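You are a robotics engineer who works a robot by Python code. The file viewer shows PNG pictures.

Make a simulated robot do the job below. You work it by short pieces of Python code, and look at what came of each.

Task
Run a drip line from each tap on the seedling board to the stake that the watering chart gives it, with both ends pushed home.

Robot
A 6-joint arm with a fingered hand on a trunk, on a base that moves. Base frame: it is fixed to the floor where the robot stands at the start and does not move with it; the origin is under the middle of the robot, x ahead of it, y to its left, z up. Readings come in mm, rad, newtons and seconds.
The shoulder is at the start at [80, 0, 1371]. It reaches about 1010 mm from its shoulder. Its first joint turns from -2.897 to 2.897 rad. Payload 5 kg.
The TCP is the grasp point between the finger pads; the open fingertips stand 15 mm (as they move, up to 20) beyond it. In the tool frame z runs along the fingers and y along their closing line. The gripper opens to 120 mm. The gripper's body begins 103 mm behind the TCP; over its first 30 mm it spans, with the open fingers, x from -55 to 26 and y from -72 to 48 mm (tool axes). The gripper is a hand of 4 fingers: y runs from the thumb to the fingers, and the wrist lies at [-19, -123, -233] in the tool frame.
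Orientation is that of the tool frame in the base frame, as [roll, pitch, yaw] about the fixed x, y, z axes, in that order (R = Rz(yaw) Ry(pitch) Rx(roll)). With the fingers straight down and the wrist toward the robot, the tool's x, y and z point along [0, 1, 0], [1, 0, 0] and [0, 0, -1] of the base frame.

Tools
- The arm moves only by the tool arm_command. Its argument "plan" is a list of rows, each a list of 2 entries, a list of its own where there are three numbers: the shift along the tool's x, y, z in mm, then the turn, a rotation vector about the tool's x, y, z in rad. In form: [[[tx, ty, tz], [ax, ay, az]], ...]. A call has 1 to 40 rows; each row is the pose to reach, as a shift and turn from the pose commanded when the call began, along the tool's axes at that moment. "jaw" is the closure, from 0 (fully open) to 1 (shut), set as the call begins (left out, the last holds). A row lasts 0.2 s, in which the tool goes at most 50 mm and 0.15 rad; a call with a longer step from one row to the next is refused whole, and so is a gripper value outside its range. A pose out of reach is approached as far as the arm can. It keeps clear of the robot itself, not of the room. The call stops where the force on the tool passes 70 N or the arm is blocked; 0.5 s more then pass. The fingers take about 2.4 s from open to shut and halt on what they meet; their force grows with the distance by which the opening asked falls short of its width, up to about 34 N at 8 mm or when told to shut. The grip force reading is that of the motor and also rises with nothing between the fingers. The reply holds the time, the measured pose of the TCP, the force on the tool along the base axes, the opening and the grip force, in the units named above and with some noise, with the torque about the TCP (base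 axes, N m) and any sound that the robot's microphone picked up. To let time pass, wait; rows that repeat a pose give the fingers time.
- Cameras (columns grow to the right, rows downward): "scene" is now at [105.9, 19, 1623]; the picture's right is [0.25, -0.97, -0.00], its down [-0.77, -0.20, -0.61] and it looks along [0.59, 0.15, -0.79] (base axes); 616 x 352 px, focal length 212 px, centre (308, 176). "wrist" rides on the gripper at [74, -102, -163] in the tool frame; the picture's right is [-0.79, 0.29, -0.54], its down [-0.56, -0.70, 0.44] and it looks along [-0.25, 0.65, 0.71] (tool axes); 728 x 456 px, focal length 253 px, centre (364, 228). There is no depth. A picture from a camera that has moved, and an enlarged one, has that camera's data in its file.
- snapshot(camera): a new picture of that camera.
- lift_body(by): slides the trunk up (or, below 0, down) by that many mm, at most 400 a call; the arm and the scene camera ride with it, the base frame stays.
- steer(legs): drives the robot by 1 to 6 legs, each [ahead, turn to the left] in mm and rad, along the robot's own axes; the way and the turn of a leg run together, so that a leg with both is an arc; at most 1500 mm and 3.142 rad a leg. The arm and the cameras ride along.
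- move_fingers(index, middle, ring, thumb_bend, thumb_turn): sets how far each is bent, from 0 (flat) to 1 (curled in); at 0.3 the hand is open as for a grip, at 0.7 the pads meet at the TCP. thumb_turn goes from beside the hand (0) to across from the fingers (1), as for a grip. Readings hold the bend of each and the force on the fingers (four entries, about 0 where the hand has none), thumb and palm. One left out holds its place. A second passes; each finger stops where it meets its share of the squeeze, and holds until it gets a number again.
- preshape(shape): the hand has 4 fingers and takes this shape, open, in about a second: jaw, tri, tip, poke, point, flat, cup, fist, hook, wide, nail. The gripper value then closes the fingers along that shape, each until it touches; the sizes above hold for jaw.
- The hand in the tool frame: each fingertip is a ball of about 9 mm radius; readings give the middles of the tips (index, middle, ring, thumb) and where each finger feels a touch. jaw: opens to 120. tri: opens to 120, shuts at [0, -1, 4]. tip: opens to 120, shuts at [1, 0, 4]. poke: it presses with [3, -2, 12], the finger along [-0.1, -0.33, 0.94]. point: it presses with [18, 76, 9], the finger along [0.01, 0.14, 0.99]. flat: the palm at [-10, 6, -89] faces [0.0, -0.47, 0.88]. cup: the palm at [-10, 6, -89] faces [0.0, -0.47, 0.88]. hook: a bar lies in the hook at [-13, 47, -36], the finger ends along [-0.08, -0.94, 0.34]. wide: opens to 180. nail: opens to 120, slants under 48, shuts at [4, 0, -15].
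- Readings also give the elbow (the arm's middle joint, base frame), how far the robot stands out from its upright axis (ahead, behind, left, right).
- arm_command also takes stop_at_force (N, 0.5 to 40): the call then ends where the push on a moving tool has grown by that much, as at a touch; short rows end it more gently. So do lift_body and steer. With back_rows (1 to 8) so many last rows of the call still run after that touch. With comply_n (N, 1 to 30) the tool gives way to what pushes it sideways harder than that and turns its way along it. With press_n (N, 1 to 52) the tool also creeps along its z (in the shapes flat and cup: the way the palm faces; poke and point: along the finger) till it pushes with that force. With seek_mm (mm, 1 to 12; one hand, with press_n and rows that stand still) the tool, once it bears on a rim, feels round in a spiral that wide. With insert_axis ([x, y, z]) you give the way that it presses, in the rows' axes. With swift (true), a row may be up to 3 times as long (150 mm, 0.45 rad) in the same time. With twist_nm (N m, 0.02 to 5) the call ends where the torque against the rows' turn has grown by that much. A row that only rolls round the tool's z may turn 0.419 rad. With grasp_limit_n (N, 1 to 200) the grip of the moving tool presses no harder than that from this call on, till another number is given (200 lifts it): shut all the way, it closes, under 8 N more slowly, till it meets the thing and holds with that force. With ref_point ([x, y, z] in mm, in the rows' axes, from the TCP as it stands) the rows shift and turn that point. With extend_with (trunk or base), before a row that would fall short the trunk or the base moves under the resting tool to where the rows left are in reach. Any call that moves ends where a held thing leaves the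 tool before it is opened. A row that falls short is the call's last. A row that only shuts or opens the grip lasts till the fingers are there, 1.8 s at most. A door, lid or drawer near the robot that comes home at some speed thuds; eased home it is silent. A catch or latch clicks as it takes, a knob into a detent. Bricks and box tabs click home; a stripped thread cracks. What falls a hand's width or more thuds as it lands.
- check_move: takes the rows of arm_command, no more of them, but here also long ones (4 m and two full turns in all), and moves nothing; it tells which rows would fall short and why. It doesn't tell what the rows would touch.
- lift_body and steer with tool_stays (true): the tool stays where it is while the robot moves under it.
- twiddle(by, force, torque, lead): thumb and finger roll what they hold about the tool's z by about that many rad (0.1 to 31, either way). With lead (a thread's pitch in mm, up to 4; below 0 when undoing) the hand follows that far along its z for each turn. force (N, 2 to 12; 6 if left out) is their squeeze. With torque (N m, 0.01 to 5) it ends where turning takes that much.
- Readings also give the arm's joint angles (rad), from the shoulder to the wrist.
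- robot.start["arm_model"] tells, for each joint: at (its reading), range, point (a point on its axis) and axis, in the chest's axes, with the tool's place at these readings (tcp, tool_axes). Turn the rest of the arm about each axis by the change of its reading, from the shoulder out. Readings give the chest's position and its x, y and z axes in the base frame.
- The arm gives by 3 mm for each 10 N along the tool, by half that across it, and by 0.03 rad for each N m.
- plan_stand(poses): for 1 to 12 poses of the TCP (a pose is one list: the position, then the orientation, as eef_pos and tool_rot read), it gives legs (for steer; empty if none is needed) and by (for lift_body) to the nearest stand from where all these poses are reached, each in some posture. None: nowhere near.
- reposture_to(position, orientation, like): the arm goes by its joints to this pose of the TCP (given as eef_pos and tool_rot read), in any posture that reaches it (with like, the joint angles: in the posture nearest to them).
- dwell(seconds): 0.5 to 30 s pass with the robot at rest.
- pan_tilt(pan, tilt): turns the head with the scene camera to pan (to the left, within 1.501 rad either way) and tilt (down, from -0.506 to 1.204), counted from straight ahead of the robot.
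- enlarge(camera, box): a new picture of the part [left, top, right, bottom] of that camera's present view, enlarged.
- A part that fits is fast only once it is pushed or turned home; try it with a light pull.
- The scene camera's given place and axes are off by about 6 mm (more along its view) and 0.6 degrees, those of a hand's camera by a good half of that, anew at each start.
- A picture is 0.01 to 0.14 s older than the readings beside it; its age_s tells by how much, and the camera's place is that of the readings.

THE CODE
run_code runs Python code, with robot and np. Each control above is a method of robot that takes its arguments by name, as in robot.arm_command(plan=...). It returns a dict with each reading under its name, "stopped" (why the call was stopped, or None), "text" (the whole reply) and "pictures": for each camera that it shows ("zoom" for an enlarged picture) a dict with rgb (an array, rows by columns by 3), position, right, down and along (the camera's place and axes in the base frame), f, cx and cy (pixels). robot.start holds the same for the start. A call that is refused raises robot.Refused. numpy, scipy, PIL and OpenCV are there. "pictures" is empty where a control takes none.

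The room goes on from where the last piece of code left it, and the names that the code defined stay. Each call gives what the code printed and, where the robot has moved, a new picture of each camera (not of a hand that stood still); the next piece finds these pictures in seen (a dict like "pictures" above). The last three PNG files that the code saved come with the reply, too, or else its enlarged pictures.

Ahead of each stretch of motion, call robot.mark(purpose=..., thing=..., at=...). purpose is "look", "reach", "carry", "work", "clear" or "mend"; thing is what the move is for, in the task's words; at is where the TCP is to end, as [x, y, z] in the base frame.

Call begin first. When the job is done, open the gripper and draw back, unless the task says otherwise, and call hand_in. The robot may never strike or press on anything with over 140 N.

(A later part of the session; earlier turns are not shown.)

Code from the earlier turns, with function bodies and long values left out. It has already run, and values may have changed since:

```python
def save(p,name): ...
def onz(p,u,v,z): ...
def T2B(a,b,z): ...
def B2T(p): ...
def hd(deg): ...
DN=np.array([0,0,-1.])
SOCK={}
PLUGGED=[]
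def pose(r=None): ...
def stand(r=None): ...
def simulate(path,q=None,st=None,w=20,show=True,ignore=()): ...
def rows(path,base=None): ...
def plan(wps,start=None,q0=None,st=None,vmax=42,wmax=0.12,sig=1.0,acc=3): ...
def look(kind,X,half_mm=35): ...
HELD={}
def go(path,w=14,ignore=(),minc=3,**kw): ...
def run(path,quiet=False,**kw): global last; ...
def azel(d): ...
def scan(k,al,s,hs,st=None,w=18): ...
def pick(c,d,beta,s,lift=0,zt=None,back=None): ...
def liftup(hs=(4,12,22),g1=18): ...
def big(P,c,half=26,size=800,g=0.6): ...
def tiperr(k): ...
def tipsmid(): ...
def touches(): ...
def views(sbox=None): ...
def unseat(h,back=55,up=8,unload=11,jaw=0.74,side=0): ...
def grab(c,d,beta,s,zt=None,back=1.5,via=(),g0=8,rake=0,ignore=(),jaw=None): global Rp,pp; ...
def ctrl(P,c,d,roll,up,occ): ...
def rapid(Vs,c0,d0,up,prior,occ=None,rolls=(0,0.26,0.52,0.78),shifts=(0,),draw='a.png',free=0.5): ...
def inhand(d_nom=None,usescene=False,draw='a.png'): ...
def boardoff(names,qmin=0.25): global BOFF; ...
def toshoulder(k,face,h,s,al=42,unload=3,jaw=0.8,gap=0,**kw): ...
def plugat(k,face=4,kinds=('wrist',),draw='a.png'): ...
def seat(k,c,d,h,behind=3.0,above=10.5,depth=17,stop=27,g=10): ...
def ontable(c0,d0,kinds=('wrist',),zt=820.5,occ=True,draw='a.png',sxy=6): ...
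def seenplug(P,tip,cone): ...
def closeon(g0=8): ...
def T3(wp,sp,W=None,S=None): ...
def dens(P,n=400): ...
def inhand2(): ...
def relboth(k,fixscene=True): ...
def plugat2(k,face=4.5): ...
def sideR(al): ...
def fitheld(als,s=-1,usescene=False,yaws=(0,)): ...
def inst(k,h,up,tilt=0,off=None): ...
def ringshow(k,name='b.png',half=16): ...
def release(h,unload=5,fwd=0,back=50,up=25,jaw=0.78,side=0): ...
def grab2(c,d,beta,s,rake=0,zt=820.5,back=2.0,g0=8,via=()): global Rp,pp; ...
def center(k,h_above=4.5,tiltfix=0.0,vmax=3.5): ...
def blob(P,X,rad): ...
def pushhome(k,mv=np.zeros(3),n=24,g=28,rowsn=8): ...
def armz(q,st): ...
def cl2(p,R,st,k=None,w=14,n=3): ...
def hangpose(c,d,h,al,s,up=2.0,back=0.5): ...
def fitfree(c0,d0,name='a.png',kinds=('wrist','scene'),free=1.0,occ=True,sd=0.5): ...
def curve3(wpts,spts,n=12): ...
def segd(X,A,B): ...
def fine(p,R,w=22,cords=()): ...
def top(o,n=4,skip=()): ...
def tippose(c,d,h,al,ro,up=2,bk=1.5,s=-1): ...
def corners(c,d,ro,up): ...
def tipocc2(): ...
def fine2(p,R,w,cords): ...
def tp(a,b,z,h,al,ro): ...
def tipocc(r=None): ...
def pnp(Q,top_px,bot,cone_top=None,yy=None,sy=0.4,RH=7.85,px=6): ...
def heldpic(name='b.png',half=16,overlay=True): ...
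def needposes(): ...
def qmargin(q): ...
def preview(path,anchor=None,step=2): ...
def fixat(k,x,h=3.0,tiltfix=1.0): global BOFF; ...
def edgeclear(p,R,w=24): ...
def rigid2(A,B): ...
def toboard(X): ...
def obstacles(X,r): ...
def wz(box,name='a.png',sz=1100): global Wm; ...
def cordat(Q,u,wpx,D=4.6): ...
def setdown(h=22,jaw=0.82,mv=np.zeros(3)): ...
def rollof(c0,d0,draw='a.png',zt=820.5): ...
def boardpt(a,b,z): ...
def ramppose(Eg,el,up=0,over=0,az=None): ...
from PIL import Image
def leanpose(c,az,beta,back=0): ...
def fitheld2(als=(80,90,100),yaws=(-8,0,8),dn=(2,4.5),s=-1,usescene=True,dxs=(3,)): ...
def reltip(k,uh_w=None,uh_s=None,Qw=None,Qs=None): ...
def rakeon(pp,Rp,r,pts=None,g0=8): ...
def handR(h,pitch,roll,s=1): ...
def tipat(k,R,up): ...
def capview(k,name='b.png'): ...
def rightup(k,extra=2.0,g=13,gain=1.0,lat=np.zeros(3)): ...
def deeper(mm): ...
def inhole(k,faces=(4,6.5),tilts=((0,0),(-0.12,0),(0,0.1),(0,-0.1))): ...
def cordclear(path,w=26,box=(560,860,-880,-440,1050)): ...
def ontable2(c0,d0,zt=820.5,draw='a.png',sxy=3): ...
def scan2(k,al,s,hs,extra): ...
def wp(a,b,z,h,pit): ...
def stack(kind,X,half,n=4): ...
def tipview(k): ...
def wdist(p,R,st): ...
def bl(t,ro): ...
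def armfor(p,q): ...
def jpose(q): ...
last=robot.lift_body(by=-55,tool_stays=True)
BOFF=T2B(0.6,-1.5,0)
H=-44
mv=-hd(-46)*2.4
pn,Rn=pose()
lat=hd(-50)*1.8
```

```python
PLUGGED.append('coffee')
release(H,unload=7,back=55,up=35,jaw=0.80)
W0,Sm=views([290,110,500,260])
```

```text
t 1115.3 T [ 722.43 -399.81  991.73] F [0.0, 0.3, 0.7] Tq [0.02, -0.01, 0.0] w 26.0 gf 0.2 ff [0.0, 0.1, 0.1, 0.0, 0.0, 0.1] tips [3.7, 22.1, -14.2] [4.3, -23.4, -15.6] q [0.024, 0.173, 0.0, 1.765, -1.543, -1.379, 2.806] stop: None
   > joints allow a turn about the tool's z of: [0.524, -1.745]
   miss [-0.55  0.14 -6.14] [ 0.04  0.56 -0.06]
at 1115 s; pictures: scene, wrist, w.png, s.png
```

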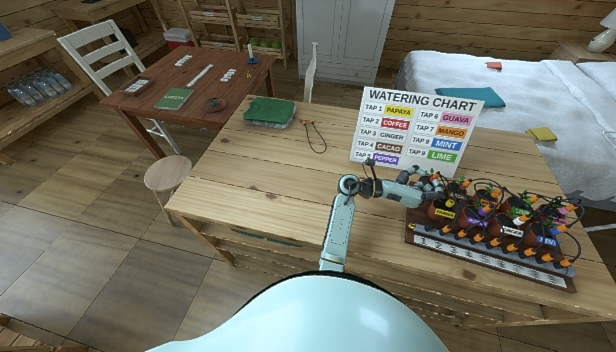

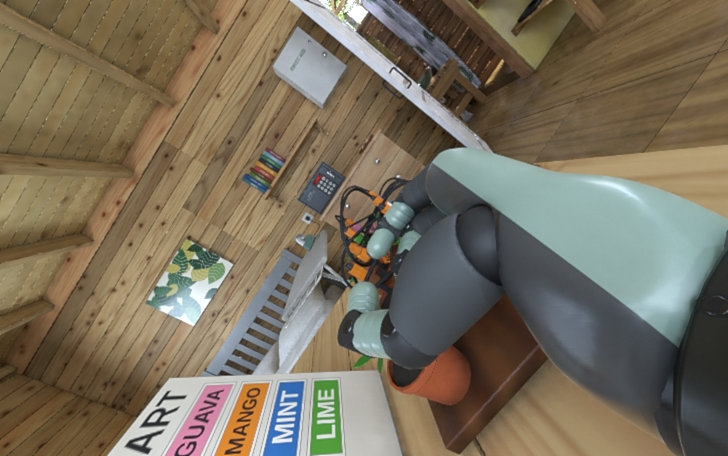

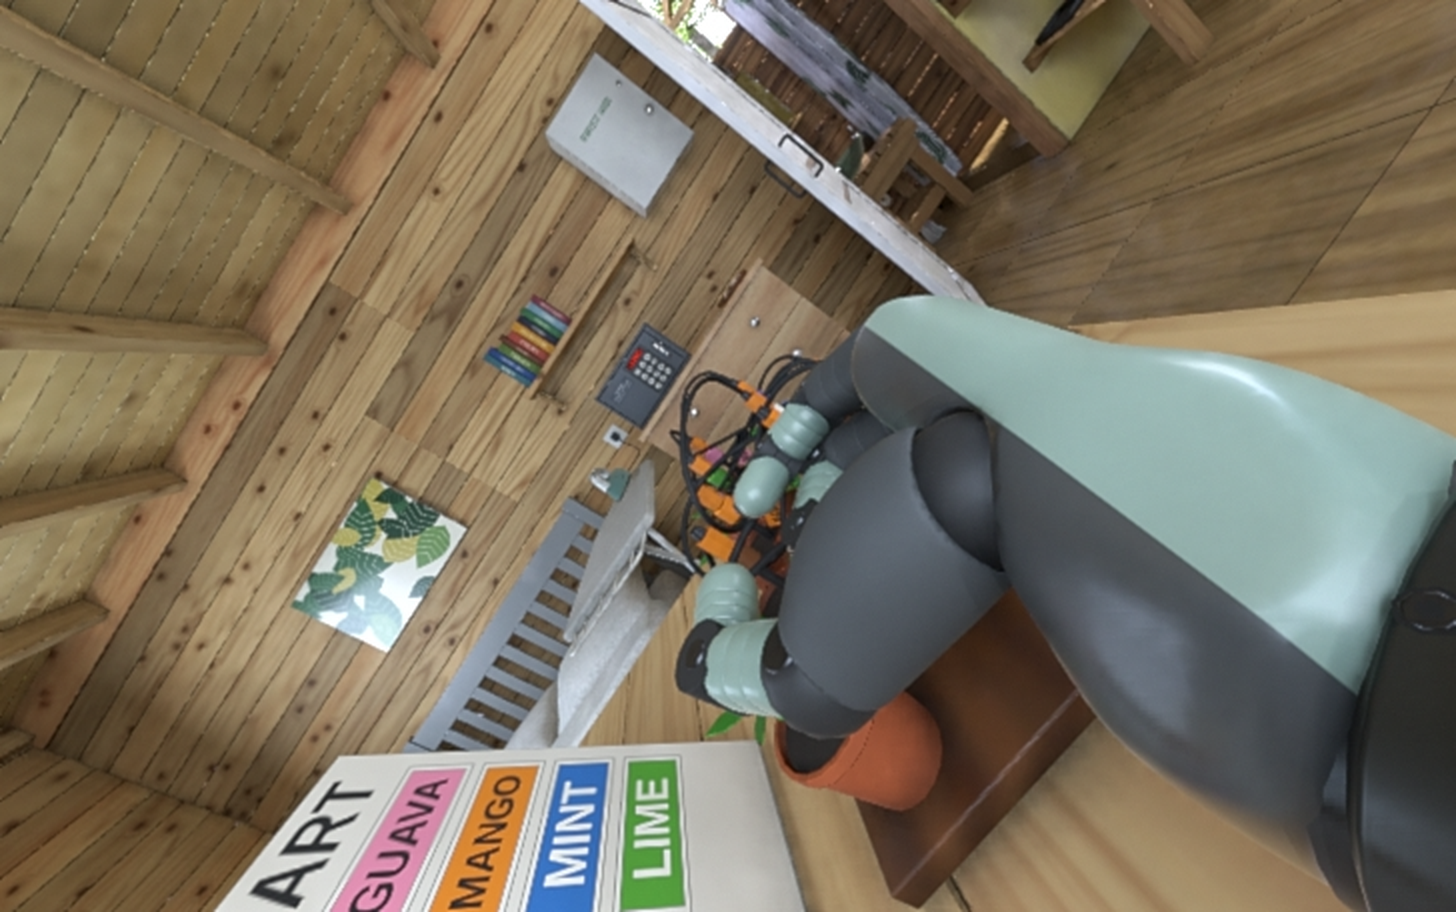

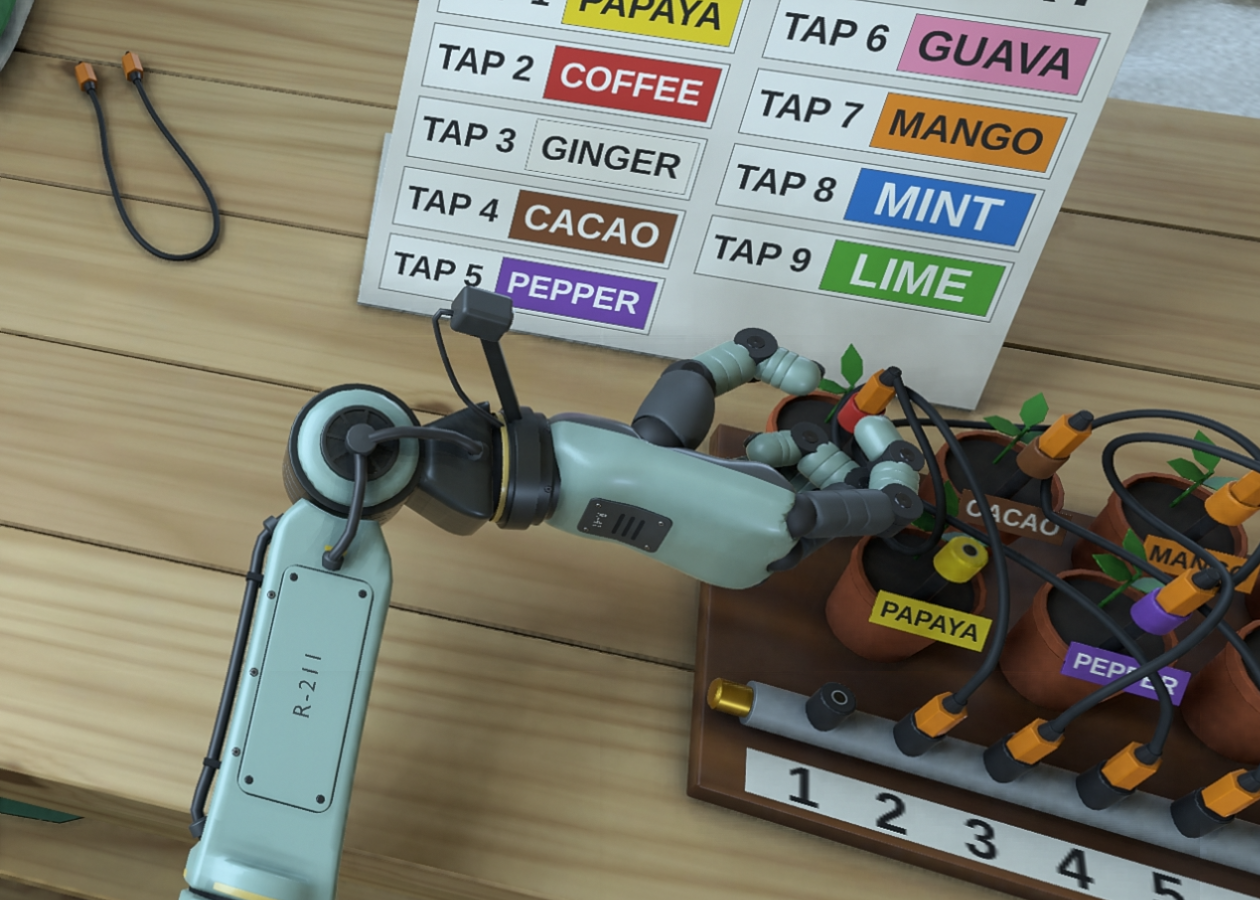

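```python
px=[(92,92),(102,130),(108,175),(122,215),(140,243),(160,255),(182,258),(202,252),(215,235),(216,210),(205,185),(180,150),(155,118),(138,83)]
C=np.array([B2T(onz(Sm,*u,823)) for u in px]);U=np.r_[0,np.cumsum(np.linalg.norm(np.diff(C,axis=0),axis=1))]
for c_,u_ in zip(C,U): print(c_.round(),round(u_))
print(B2T(onz(Sm,85,75,828)),B2T(onz(Sm,132,65,828)))
for pos,yaz in (((865,-30),50),((865,-30),25),((700,-140),25),((600,-190),25),((600,-190),0),((570,-190),0)):
    p,R=pick(T2B(*pos,823),hd(yaz-90),0,-1,zt=818,back=0);print(pos,yaz,cl2(p,R,stand(),w=26))
```

```text
[1059.  102.  823.] 0
[1015.   82.  823.] 49
[964.  65. 823.] 103
[923.  43. 823.] 149
[897.  23. 823.] 182
[889.   6. 823.] 201
[889. -11. 823.] 218
[899. -25. 823.] 235
[919. -31. 823.] 255
[946. -26. 823.] 282
[971. -13. 823.] 311
[1006.   15.  823.] 356
[1040.   43.  823.] 400
[1080.   67.  823.] 447
[1073.61  112.02  828.  ] [1096.03   76.29  828.  ]
(865, -30) 50 (array([-0.  ,  0.61,  1.34,  0.49, -1.47, -0.78]), [('table', 0.0), ('chart', 67.4), ('shirt', 185.5)])
(865, -30) 25 (array([-0.07,  0.51,  1.51,  0.22, -1.38, -0.31]), [('table', 0.0), ('chart', 65.7), ('shirt', 195.1)])
(700, -140) 25 (array([ 0.18,  0.16,  2.06,  0.36, -1.63, -0.47]), [('table', 0.0), ('chart', 138.5), ('pipe', 173.9)])
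(600, -190) 25 (array([ 0.4 , -0.02,  2.28,  0.48, -1.73, -0.61]), [('table', 0.0), ('pipe', 128.9), ('board', 134.4)])
(600, -190) 0 (array([ 0.26, -0.11,  2.37,  0.15, -1.6 , -0.18]), [('table', 0.0), ('pipe', 130.6), ('board', 134.5)])
(570, -190) 0 (array([ 0.29, -0.19,  2.44,  0.17, -1.6 , -0.2 ]), [('table', 0.0), ('pipe', 128.3), ('board', 131.9)])
at 1115 s; pictures: none, as the robot has not moved
```

```python
def hookpose(a,b,yaz,lift=0): return pick(T2B(a,b,823),hd(yaz-90),0,-1,zt=818,back=0,lift=lift)
pp,Rp=hookpose(888,10,-12);pn,Rn=pose()
wps=[(T2B(712,-350,1012),None),(T2B(750,-200,1000),None),(T2B(840,-40,925),None),(pp+[0,0,40],Rp,'j'),(pp+[0,0,14],Rp)]
path=plan(wps,vmax=42,wmax=0.135,sig=0.9);simulate(path,w=26);preview(path,step=3);print(robot.check_move(plan=rows(path))['text'][:100])
```

```text
rows 21 ikerr 0.0 margin 0.26 dq 0.16 min|j6| 1.38 wd 614 qend [-0.28  0.58  1.44 -0.31 -1.41  0.46] [('table', (14, 20)), ('coffee', (59, 0)), ('leaf papaya', (63, 0)), ('papaya', (66, 0))]
[ 721. -388.  996.] wrist [ 631. -141.  970.] low 915  barb [-179.  -87.] [ 0.    0.16  1.82 -1.51 -1.38  2.74]
[ 725. -301. 1008.] wrist [ 573.  -86. 1027.] low 970  barb [173. -74.] [-0.14  0.09  2.09 -1.29 -1.39  2.31]
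[ 747. -218. 1000.] wrist [ 550.  -53. 1062.] low 978  barb [-169.  -58.] [-0.24  0.1   2.2  -1.08 -1.41  1.9 ]
[ 779. -149.  976.] wrist [ 564.  -34. 1079.] low 969  barb [-152.  -42.] [-0.28  0.17  2.17 -0.88 -1.43  1.53]
[813. -88. 947.] wrist [ 602.  -16. 1089.] low 942  barb [-137.  -26.] [-0.3   0.27  2.06 -0.69 -1.44  1.17]
[847. -35. 914.] wrist [ 656.    1. 1093.] low 913  barb [-122.  -12.] [-0.3   0.39  1.88 -0.52 -1.46  0.84]
[880.  -3. 864.] wrist [ 732.   13. 1082.] low 869  barb [-107.    1.] [-0.28  0.54  1.59 -0.36 -1.46  0.53]
[889.   6. 829.] wrist [ 757.   18. 1057.] low 834  barb [-102.    4.] [-0.28  0.58  1.44 -0.31 -1.41  0.46]
every row is in reach
fingertips at the last pose, as now bent (base frame): [[844.0, 331.0, 840.0],
at 1115 s; pictures: scene, wrist
```

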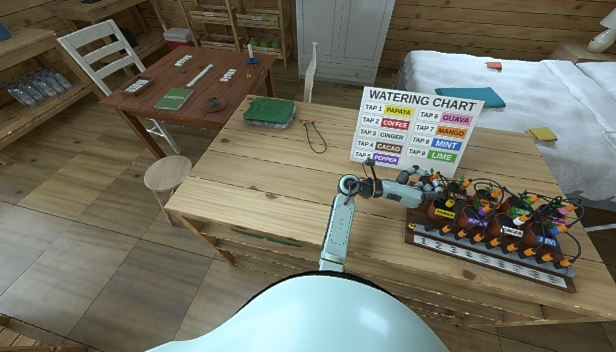

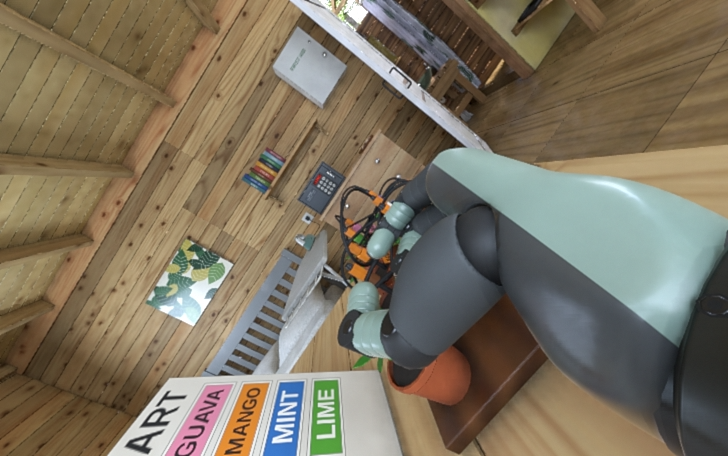

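```python
robot.mark(purpose='reach',thing='loop of the last drip line',at=pp.round().tolist())
wps[-1]=(pp+[0,0,7],Rp);path=plan(wps,vmax=42,wmax=0.135,sig=0.9)
go(path,w=26,quiet=True);print(B2T(tipsmid()),last['finger forces'])
p0,Rq=pose();e=(pp-p0)*[1,1,0]
run([(p0+e,Rq)]*4,press_n=1.8,insert_axis=(Rq.T@DN).tolist(),quiet=True)
print('down',B2T(tipsmid()),last['finger forces'],[l for l in last['text'].split('\n') if l.startswith(('touch','mean'))])
Pw=look('wrist',tipsmid(),60);save(Pw,'w.png')
```

```text
rows 21 ikerr 0.0 margin 0.26 dq 0.16 min|j6| 1.38 wd 616 qend [-0.28  0.57  1.43 -0.32 -1.4   0.47] [('table', (7, 20)), ('coffee', (59, 0)), ('leaf papaya', (64, 0)), ('papaya', (66, 0))]
[883.34  12.14 834.48] [0.1, 0.0, 0.1, 0.0, 0.0, 0.0]
down [890.44  10.08 830.86] [0.0, 0.0, 0.1, 0.0, 0.0, 0.0] ['mean force: [0.4, 0.28, 0.01]']
at 1121 s; pictures: scene, wrist, w.png
```

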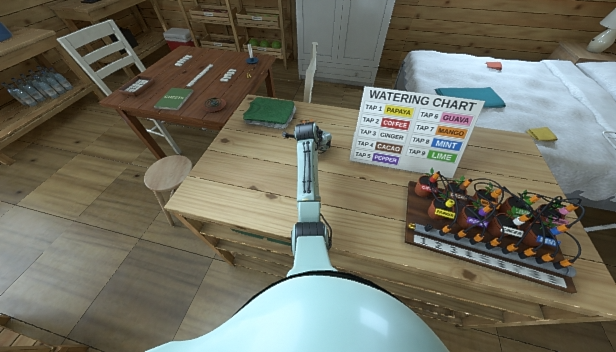

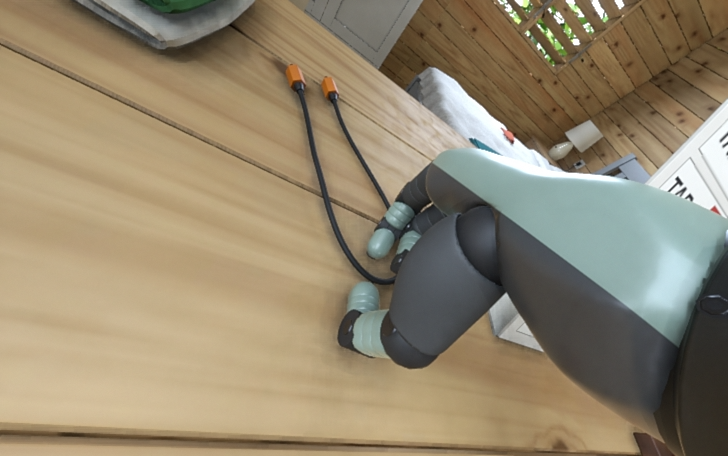

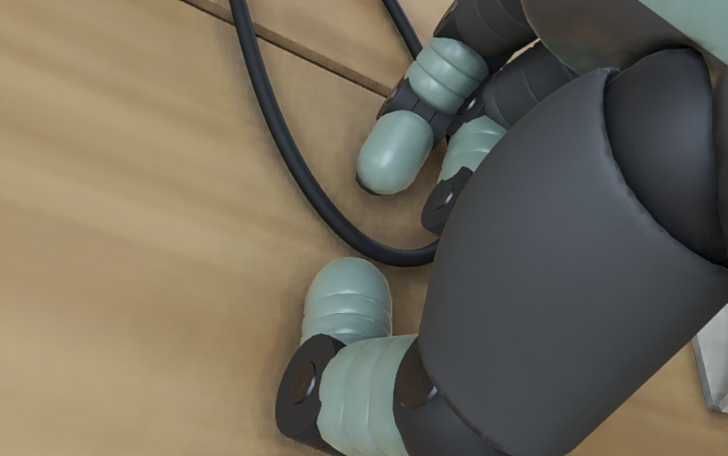

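```python
p0,Rq=pose();z0=p0[2]
wps=[]
for a_,b_,y_ in ((850,17,-10),(800,10,-5),(740,-28,5),(670,-100,12),(590,-185,15)):
    p,R=hookpose(a_,b_,y_);p[2]=z0-0.5;wps.append((p,R))
path=plan(wps,vmax=24,wmax=0.1,sig=1.0,acc=4);path=[(p0-[0,0,0.5],Rq)]+path
robot.mark(purpose='carry',thing='last drip line nearer, by its loop',at=wps[-1][0].round().tolist())
go(path,w=26,ignore=('table',),press_n=2,insert_axis=(Rq.T@DN).tolist());print(B2T(tipsmid()))
W0,Sm=views([280,120,410,240])
```

```text
rows 20 ikerr 0.0 margin 0.21 dq 0.09 min|j6| 1.38 wd 619 qend [ 0.35 -0.09  2.36  0.36 -1.67 -0.44] [('chart', (86, 0)), ('board', (140, 19)), ('pipe', (140, 19)), ('t1', (174, 19))]
t 1125.4 T [ 591.22 -189.67  814.49] F [1.5, 0.5, 0.4] Tq [0.06, 0.02, -0.01] w 24.4 gf 0.1 ff [0.1, 0.0, 0.0, 0.0, 0.0, 0.0] tips [4.2, 22.6, -14.9] [2.9, -22.5, -16.6] q [0.36, -0.089, 0.0, 2.351, 0.37, -1.672, -0.459] stop: None
   > joints allow a turn about the tool's z of: [1.396, -0.698]
   miss [-1.27 -1.56 -0.99] [ 0.14 -0.06  0.39]
[ 589.91 -186.37  830.24]
at 1125 s; pictures: scene, wrist, w.png, s.png
```

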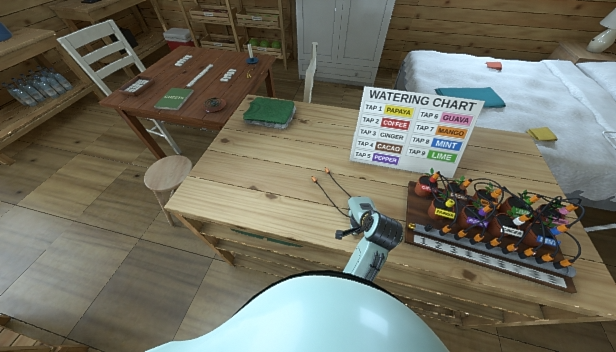

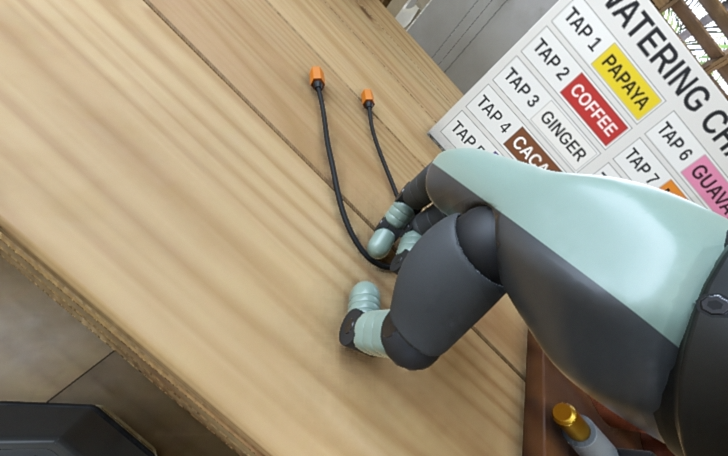

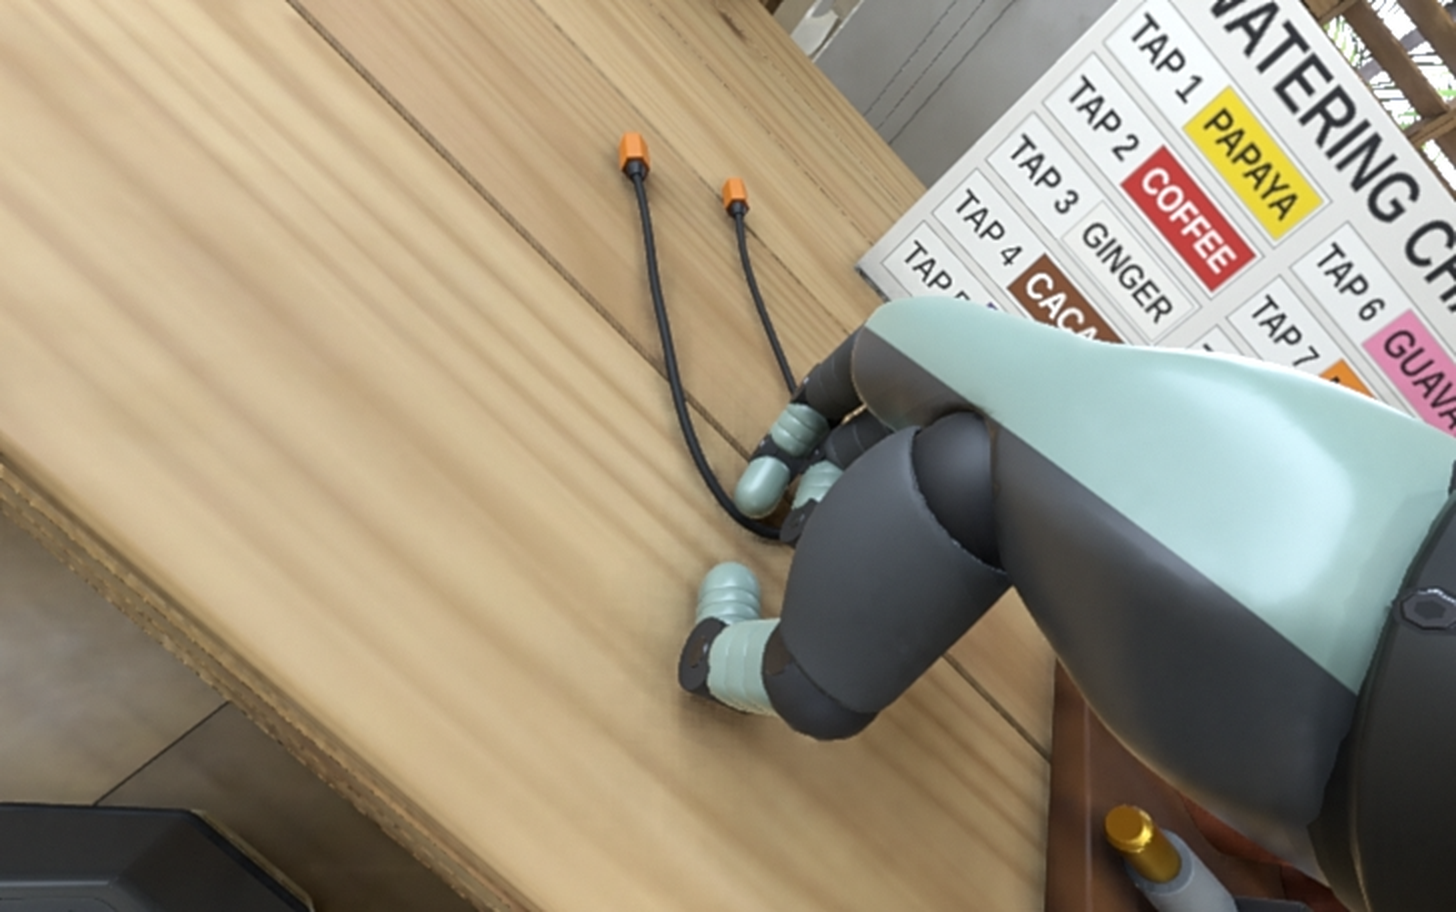

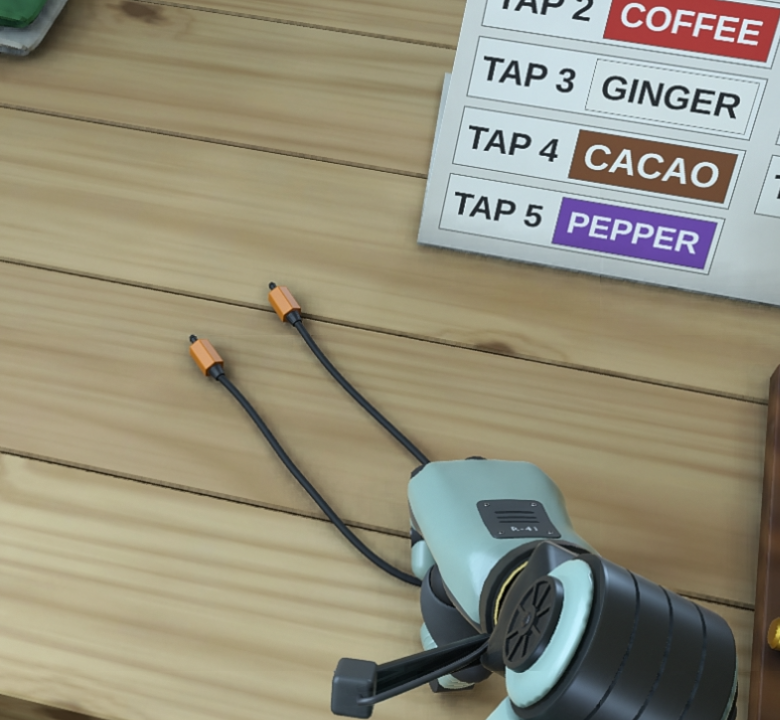

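```python
c1,d1=seenplug(Sm,(193,338),(220,375));c2,d2=seenplug(Sm,(271,285),(296,318))
c1,d1=ontable(c1,d1,kinds=('scene',),occ=False,draw=None);c2,d2=ontable(c2,d2,kinds=('scene',),occ=False,draw=None)
A=big(stack('wrist',c1,50),c1-d1*20,45,700,0.7)['show'];B=big(stack('wrist',c2,50),c2-d2*20,45,700,0.7)['show']
A2=big(stack('scene',c1,60),c1-d1*20,45,700,0.7)['show'];B2=big(stack('scene',c2,60),c2-d2*20,45,700,0.7)['show']
Image.fromarray(np.vstack([np.hstack([A,B]),np.hstack([A2,B2])])).save('a.png')
for c_,d_ in ((c1,d1),(c2,d2)):
    for be in (0,10,18):
        p,R=pick(c_,d_,be,1,zt=818,back=3);print(be,cl2(p,R,stand(),w=26))
for al_ in (82,92,100): print(al_);scan('t1',al_,1,(-30,-40,-50),w=10)
for al_ in (78,92): print(al_);scan('papaya',al_,1,(-20,-33,-45),w=10)
```

```text
plug [734.28 -19.01 827.79] [43.   0.2] score 0.86 [0. 0.]
plug [792.15 -61.9  827.8 ] [39.3  0. ] score 0.83 [0. 0.]
0 (array([-0.44,  0.32,  1.82, -0.67, -1.85,  0.99]), [('table', 0.0), ('chart', 140.8), ('shirt', 282.4)])
10 (array([-0.41,  0.24,  1.93, -0.59, -1.73,  1.09]), [('table', -1.1), ('chart', 142.4), ('board', 286.4)])
18 (array([-0.39,  0.17,  1.99, -0.53, -1.62,  1.16]), [('table', -1.8), ('chart', 143.4), ('board', 278.7)])
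0 (array([-0.32,  0.42,  1.66, -0.65, -1.77,  0.99]), [('table', 0.0), ('chart', 69.9), ('shirt', 241.3)])
10 (array([-0.3 ,  0.34,  1.77, -0.56, -1.67,  1.08]), [('table', -1.1), ('chart', 72.4), ('board', 251.0)])
18 (array([-0.27,  0.27,  1.84, -0.5 , -1.56,  1.15]), [('table', -1.8), ('chart', 74.2), ('board', 243.5)])
82
  h -30 [-0.1   2.06  1.32 -1.28 -2.62] [('t2', 9), ('pipe', 20), ('pot papaya', 36)]
  h -40 [-0.19  2.14  1.2  -1.05 -2.55] [('t2', 15), ('pipe', 20), ('pot papaya', 35)]
  h -50 [-0.26  2.19  1.   -0.8  -2.4 ] [('pipe', 20), ('t2', 21), ('pot papaya', 32)]
92
  h -30 [-0.14  1.97  1.5  -1.22 -2.89] [('t2', 9), ('pipe', 15), ('board', 33)]
  h -40 [-0.23  2.05  1.43 -0.97 -2.87] [('t2', 15), ('pipe', 15), ('board', 33)]
  h -50 [-0.29  2.11  1.31 -0.68 -2.81] [('pipe', 15), ('t2', 21), ('pot papaya', 32)]
100
  h -30 [-0.14  1.89  1.65 -1.2  -3.11] [('t2', 9), ('pipe', 11), ('board', 22)]
  h -40 [-0.23  1.97  1.63 -0.95  3.14] [('pipe', 11), ('t2', 15), ('board', 21)]
  h -50 [-0.3   2.02  1.6  -0.65  3.1 ] [('pipe', 12), ('t2', 21), ('board', 22)]
78
  h -20 [ 0.23  1.9   1.3  -1.46 -2.42] [('leaf papaya', 13), ('t3', 38), ('t2', 39)]
  h -33 [ 0.12  2.05  1.12 -1.25 -2.3 ] [('leaf papaya', 12), ('t2', 37), ('t3', 40)]
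  h -45 [ 0.04  2.14  0.87 -1.04 -2.13] [('leaf papaya', 11), ('t2', 36), ('pot papaya', 44)]
92
  h -20 [ 0.16  1.82  1.5  -1.35 -2.74] [('leaf papaya', 13), ('t2', 23), ('t3', 26)]
  h -33 [ 0.05  1.97  1.35 -1.09 -2.67] [('leaf papaya', 12), ('t2', 21), ('t3', 31)]
  h -45 [-0.04  2.06  1.14 -0.82 -2.55] [('leaf papaya', 10), ('t2', 23), ('table', 34)]
at 1125 s; pictures: a.png
```

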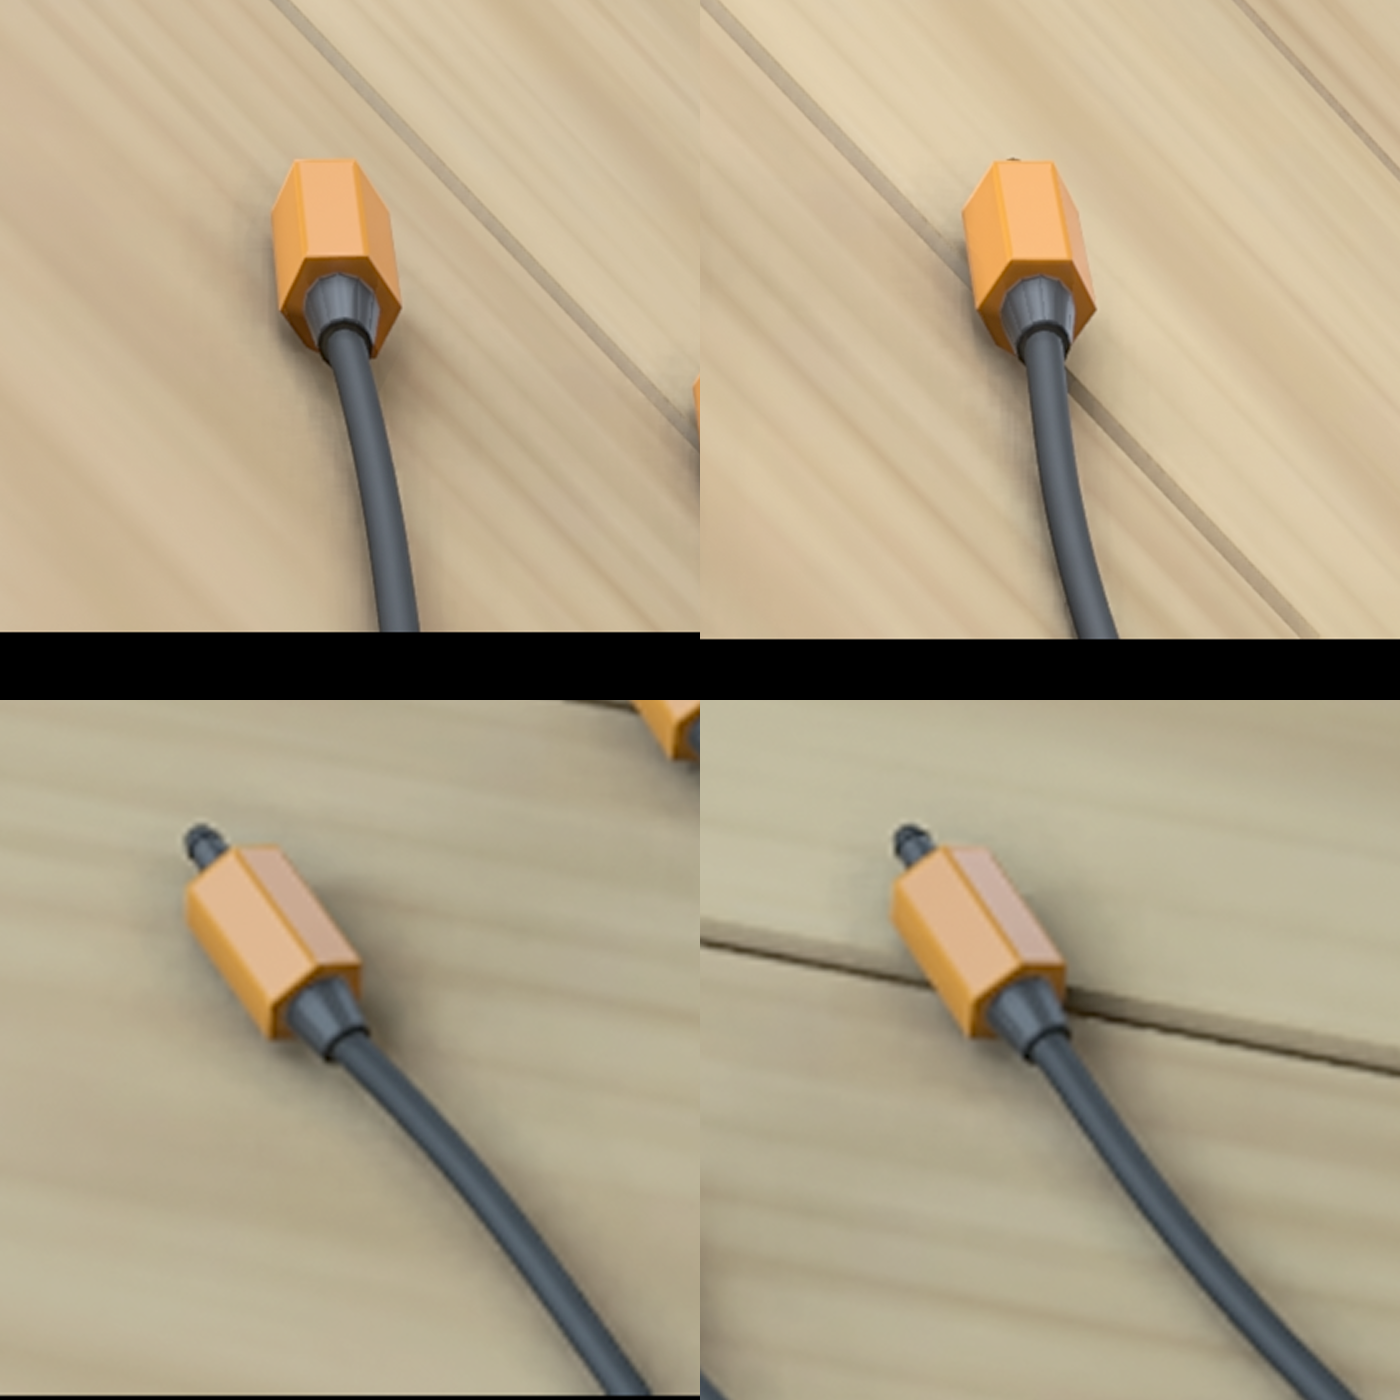

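```python
BE=14
pp,Rp=pick(c1,d1,BE,1,zt=820.5,back=3);ph=pp+[0,0,22];pn,Rn=pose()
wps=[(pn+hd(25)*9+[0,0,5],Rn),(pn+hd(35)*25+[0,0,32],None),((pn+ph)/2+[0,0,45],None),(ph+[0,0,18]-d1*8,None),(ph,Rp,'j')]
path=plan(wps,vmax=32,wmax=0.125,sig=0.6)
robot.mark(purpose='reach',thing='drip line end (line for tap 1)',at=pp.round().tolist())
preview(path,step=3)
go(path,w=26,ignore=('table',))
cS,dS=ontable2(c1,d1)
```

```text
[ 597. -186.  821.] wrist [ 472. -234. 1049.] low 827  barb [-76.   4.] [ 0.34 -0.08  2.36  0.35 -1.67 -0.41]
[ 636. -142.  859.] wrist [ 498. -167. 1082.] low 864  barb [-92.  -0.] [ 0.1   0.    2.39  0.08 -1.69  0.03]
[681. -84. 867.] wrist [ 535.  -88. 1088.] low 872  barb [-111.   -6.] [-0.15  0.1   2.3  -0.21 -1.71  0.5 ]
[724. -32. 853.] wrist [ 579.   -1. 1072.] low 858  barb [-130.  -10.] [-0.35  0.21  2.09 -0.48 -1.73  0.95]
[733. -22. 839.] wrist [ 592.   26. 1057.] low 843  barb [-137.  -10.] [-0.4   0.23  2.   -0.56 -1.74  1.09]
rows 12 ikerr 0.0 margin 0.16 dq 0.17 min|j6| 1.67 wd 472 qend [-0.4   0.23  2.   -0.56 -1.74  1.09] [('board', (143, 0)), ('pipe', (144, 0)), ('chart', (155, 11)), ('t1', (177, 0))]
t 1128.3 T [736.14 -20.04 836.99] F [-0.6, 0.1, 0.8] Tq [0.01, -0.03, -0.02] w 24.2 gf 0.0 ff [0.0, 0.1, 0.0, 0.1, 0.1, 0.0] tips [3.8, 21.4, -15.4] [2.9, -22.5, -16.6] q [-0.403, 0.239, 0.0, 1.984, -0.571, -1.74, 1.093] stop: None
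   > joints allow a turn about the tool's z of: [0.349, -2.618]
   miss [ 2.78  2.01 -1.64] [-0.4   0.04 -0.34]
plug [736.11 -17.77 828.89] [42.5 -1.8] score 0.80 roll 56.236969678304035
at 1128 s; pictures: scene, wrist, a.png
```

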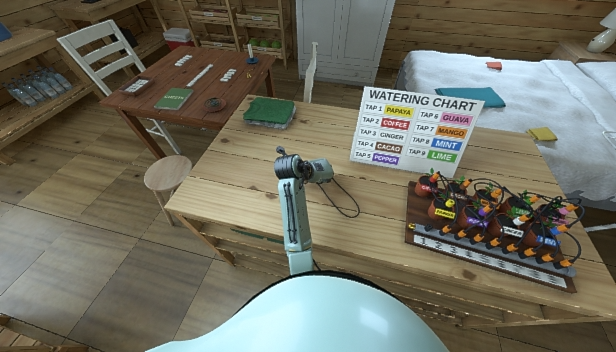

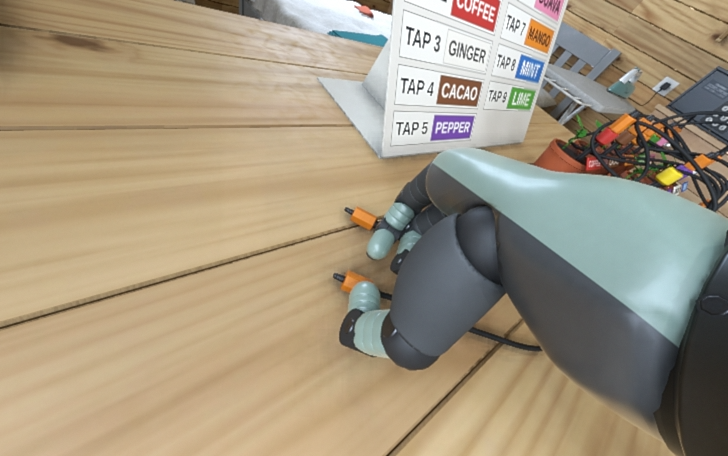

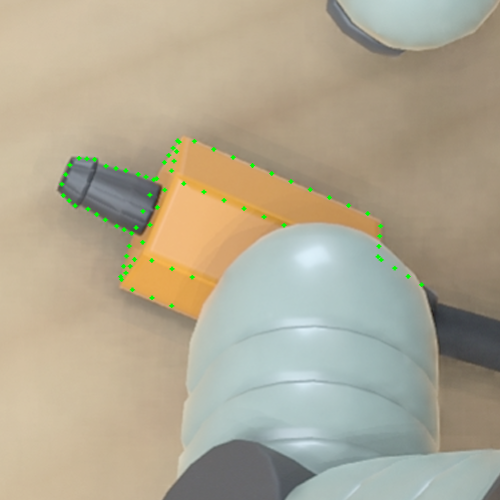

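```python
ok=grab2((cS+c1)/2+T2B(0.5,0.2,0),hd(42.7),BE,1,back=3);touches()
if ok:
    robot.mark(purpose='carry',thing='drip line end to tap 1',at=(SOCK['t1']+[0,0,25]).round().tolist())
    liftup(hs=(3,9,16,24),g1=16);touches();fitheld2(als=(76,86,96),yaws=(-6,0,6),dn=(0,3.5),s=1,usescene=False,dxs=(3,))
```

```text
rows 4 ikerr 0.0 margin 0.28 dq 0.02 min|j6| 1.69 wd 484 qend [-0.4   0.21  1.96 -0.56 -1.69  1.13] [('chart', (144, 3)), ('board', (284, 3)), ('pipe', (291, 3)), ('pot coffee', (299, 3))]
down: off [ 1.32  0.32 -1.95] F [0.1, -0.4, 3.8] [0.1, 0.1, 0.0, 0.0, 3.2, 0.1] ['mean force: [-0.26, -0.35, 2.45]', 'touch: [-, -, -, [-2.3, -22.7, -6.8]]']
gap 29.0 [4.5, 0.0, 0.0, 0.0, 4.9, 0.0] ['touch: [[3.6, 6.6, -12.4], -, -, [2.7, -9.9, -12.8]]']
   touch offsets [-1.  -5.8  1.7] [0.  6.5 4.2]
t 1134.0 T [736.89 -20.28 836.31] F [0.0, 0.1, 1.1] Tq [-0.02, 0.01, 0.02] w 5.0 gf 7.4 ff [6.3, 0.0, 0.0, 0.0, 5.9, 0.1] tips [6.1, 11.3, -13.5] [3.3, -16.0, -17.6] q [-0.4, 0.236, 0.0, 1.986, -0.567, -1.731, 1.096] stop: None
   > touch: [[2.0, 4.7, -8.1], -, -, [5.8, -8.3, -10.9]]
   > joints allow a turn about the tool's z of: [0.349, -2.618]
   miss [ 0.8   0.4  -2.12] [ 0.1  -0.01  0.05]
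   touch offsets [-4.1 -6.6  5.4] [2.5 7.7 6.7]
[0.34, 0.83, 0.83, 0.83, 0.83] held c [  6.22  -2.2  -10.05] rel. tips [1.52 0.15 5.5 ] alpha 78.2 yaw -2.5 roll 8 score 0.83 off [0. 0.] tip [25.78 -3.08 -5.95]
at 1134 s; pictures: scene, wrist, a.png
```

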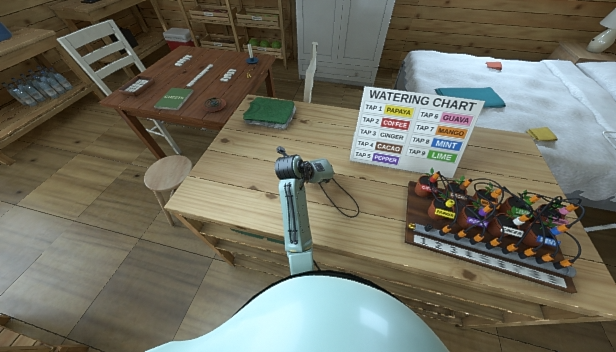

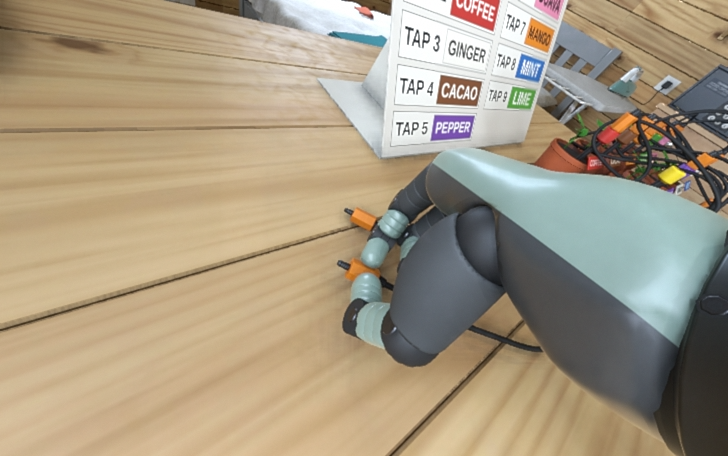

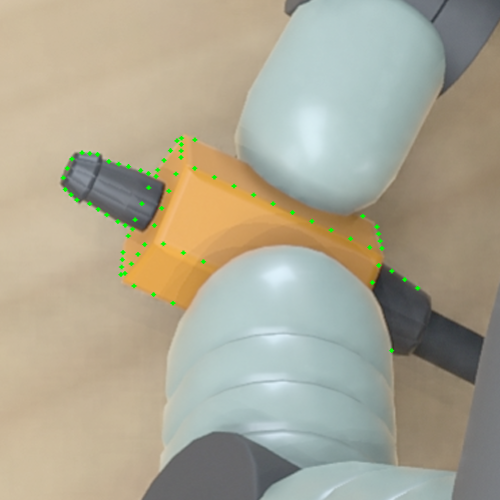

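```python
H=-38;BOFF=T2B(0.8,-1.5,0)
pn,Rn=pose();Rt=handR(H,12,0,s=1);pt=tipat('t1',Rt,24)
wps=[(pn+T2B(0,-12,55),None),(T2B(735,-150,990),None),(T2B(690,-300,1005),None),(pt+T2B(8,35,45),Rt,'j'),(pt,Rt)]
path=plan(wps,vmax=34,wmax=0.125,sig=0.9);simulate(path,w=8);preview(path,step=3,anchor=c2);print(robot.check_move(plan=rows(path))['text'][:150]);print(cordclear(path,w=8,box=(590,860,-880,-455,1000)))
```

```text
rows 24 ikerr 0.0 margin 0.10 dq 0.21 min|j6| 1.19 wd 470 qend [ 1.   -0.12  2.23  1.11 -1.19 -2.34] [('t2', (22, 23)), ('table', (28, 0)), ('t1', (38, 23)), ('pot papaya', (46, 23))]
[737. -22. 843.] wrist [ 592.   23. 1059.] low 847 chord 78 barb [45.  2.] [-0.4   0.23  2.01 -0.55 -1.72  1.06]
[737. -40. 894.] wrist [ 570.  -29. 1098.] low 897 chord 100 barb [63.  1.] [-0.29  0.21  2.18 -0.38 -1.66  0.68]
[736. -88. 938.] wrist [ 550.  -95. 1125.] low 935 chord 142 barb [80. -6.] [-0.13  0.2   2.31 -0.17 -1.59  0.25]
[ 735. -136.  977.] wrist [ 529. -149. 1142.] low 968 chord 194 barb [ 92. -19.] [ 0.03  0.19  2.39  0.03 -1.52 -0.17]
[ 721. -195.  994.] wrist [ 501. -203. 1140.] low 983 chord 243 barb [100. -36.] [ 0.21  0.15  2.45  0.24 -1.45 -0.61]
[ 701. -264. 1001.] wrist [ 467. -260. 1125.] low 989 chord 296 barb [107. -55.] [ 0.42  0.09  2.47  0.47 -1.37 -1.09]
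[ 664. -336.  994.] wrist [ 419. -315. 1090.] low 957 chord 355 barb [116. -75.] [ 0.68 -0.02  2.45  0.74 -1.28 -1.64]
[ 620. -411.  954.] wrist [ 368. -372. 1023.] low 893 chord 413 barb [-149.  -88.] [ 0.94 -0.12  2.31  1.04 -1.2  -2.22]
[ 614. -432.  930.] wrist [ 362. -391.  998.] low 867 chord 426 barb [-132.  -88.] [ 1.   -0.12  2.23  1.11 -1.19 -2.34]
every row is in reach
fingertips at the last pose, as now bent (base frame): [[720.0, -172.0, 927.0], [667.0, -172.0, 955.0], [664.0, -172.0, 978.0], 
[353, 349, 343, 334, 323, 311, 301, 293, 287, 276, 263, 248, 231, 213, 191, 166, 141, 116, 91, 65, 40, 18, 7, 5]
at 1134 s; pictures: scene, wrist
```

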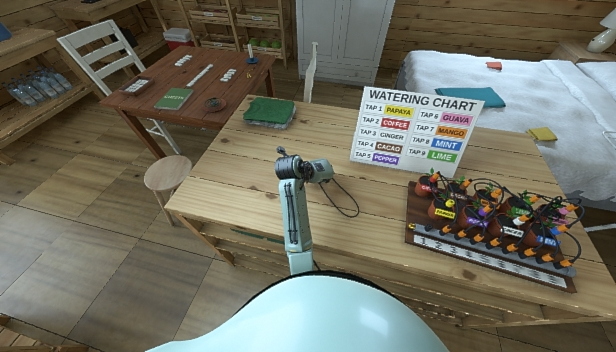

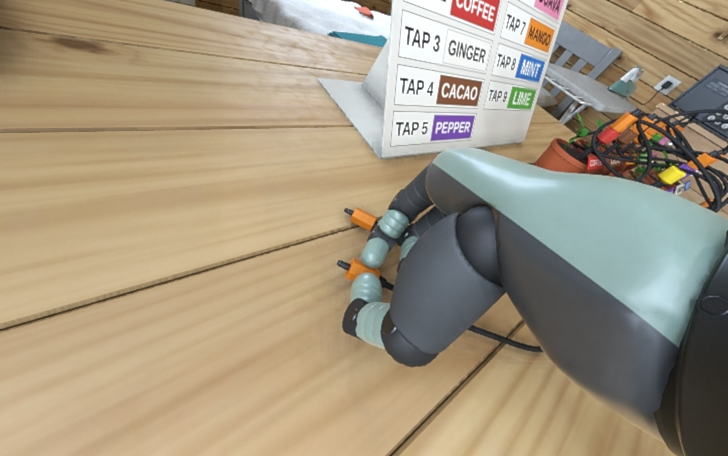

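```python
go(path,w=8);touches()
W0,Sm=views([330,150,490,290])
fitheld2(als=(72,80),yaws=(-4,3),dn=(5,),s=1,usescene=True,dxs=(1.5,));print(B2T(tiperr('t1')),azel(pose()[1]@HELD['d']))
```

```text
rows 24 ikerr 0.0 margin 0.10 dq 0.21 min|j6| 1.19 wd 470 qend [ 1.   -0.12  2.23  1.11 -1.19 -2.34] [('t2', (22, 23)), ('table', (28, 0)), ('t1', (38, 23)), ('pot papaya', (46, 23))]
t 1139.2 T [ 615.35 -437.34  931.01] F [0.3, 0.0, 0.4] Tq [-0.02, -0.01, 0.01] w 5.1 gf 7.1 ff [7.8, 0.0, 0.0, 0.1, 7.4, 0.0] tips [5.3, 11.0, -14.2] [3.3, -16.0, -17.6] q [1.005, -0.108, 0.0, 2.22, 1.114, -1.199, -2.337] stop: None
   > touch: [[2.6, 3.1, -8.8], -, -, [3.8, -9.0, -9.9]]
   > joints allow a turn about the tool's z of: [1.396, -1.396]
   miss [ 1.5  -4.98  0.76] [0.21 0.2  0.22]
   touch offsets [-2.7 -7.9  5.4] [0.5 7.  7.7]
[0.77, 0.77, 0.77, 0.79] held c [ 5.56 -2.04 -9.31] rel. tips [1.26 0.46 6.59] alpha 80.5 yaw -2.6 roll 3 score 0.79 off [0. 0.] tip [25.26 -2.93 -6.01]
[ 1.57 -4.83 25.32] (np.float64(-176.5), np.float64(-86.4))
at 1140 s; pictures: scene, wrist, w.png, s.png, a.png
```

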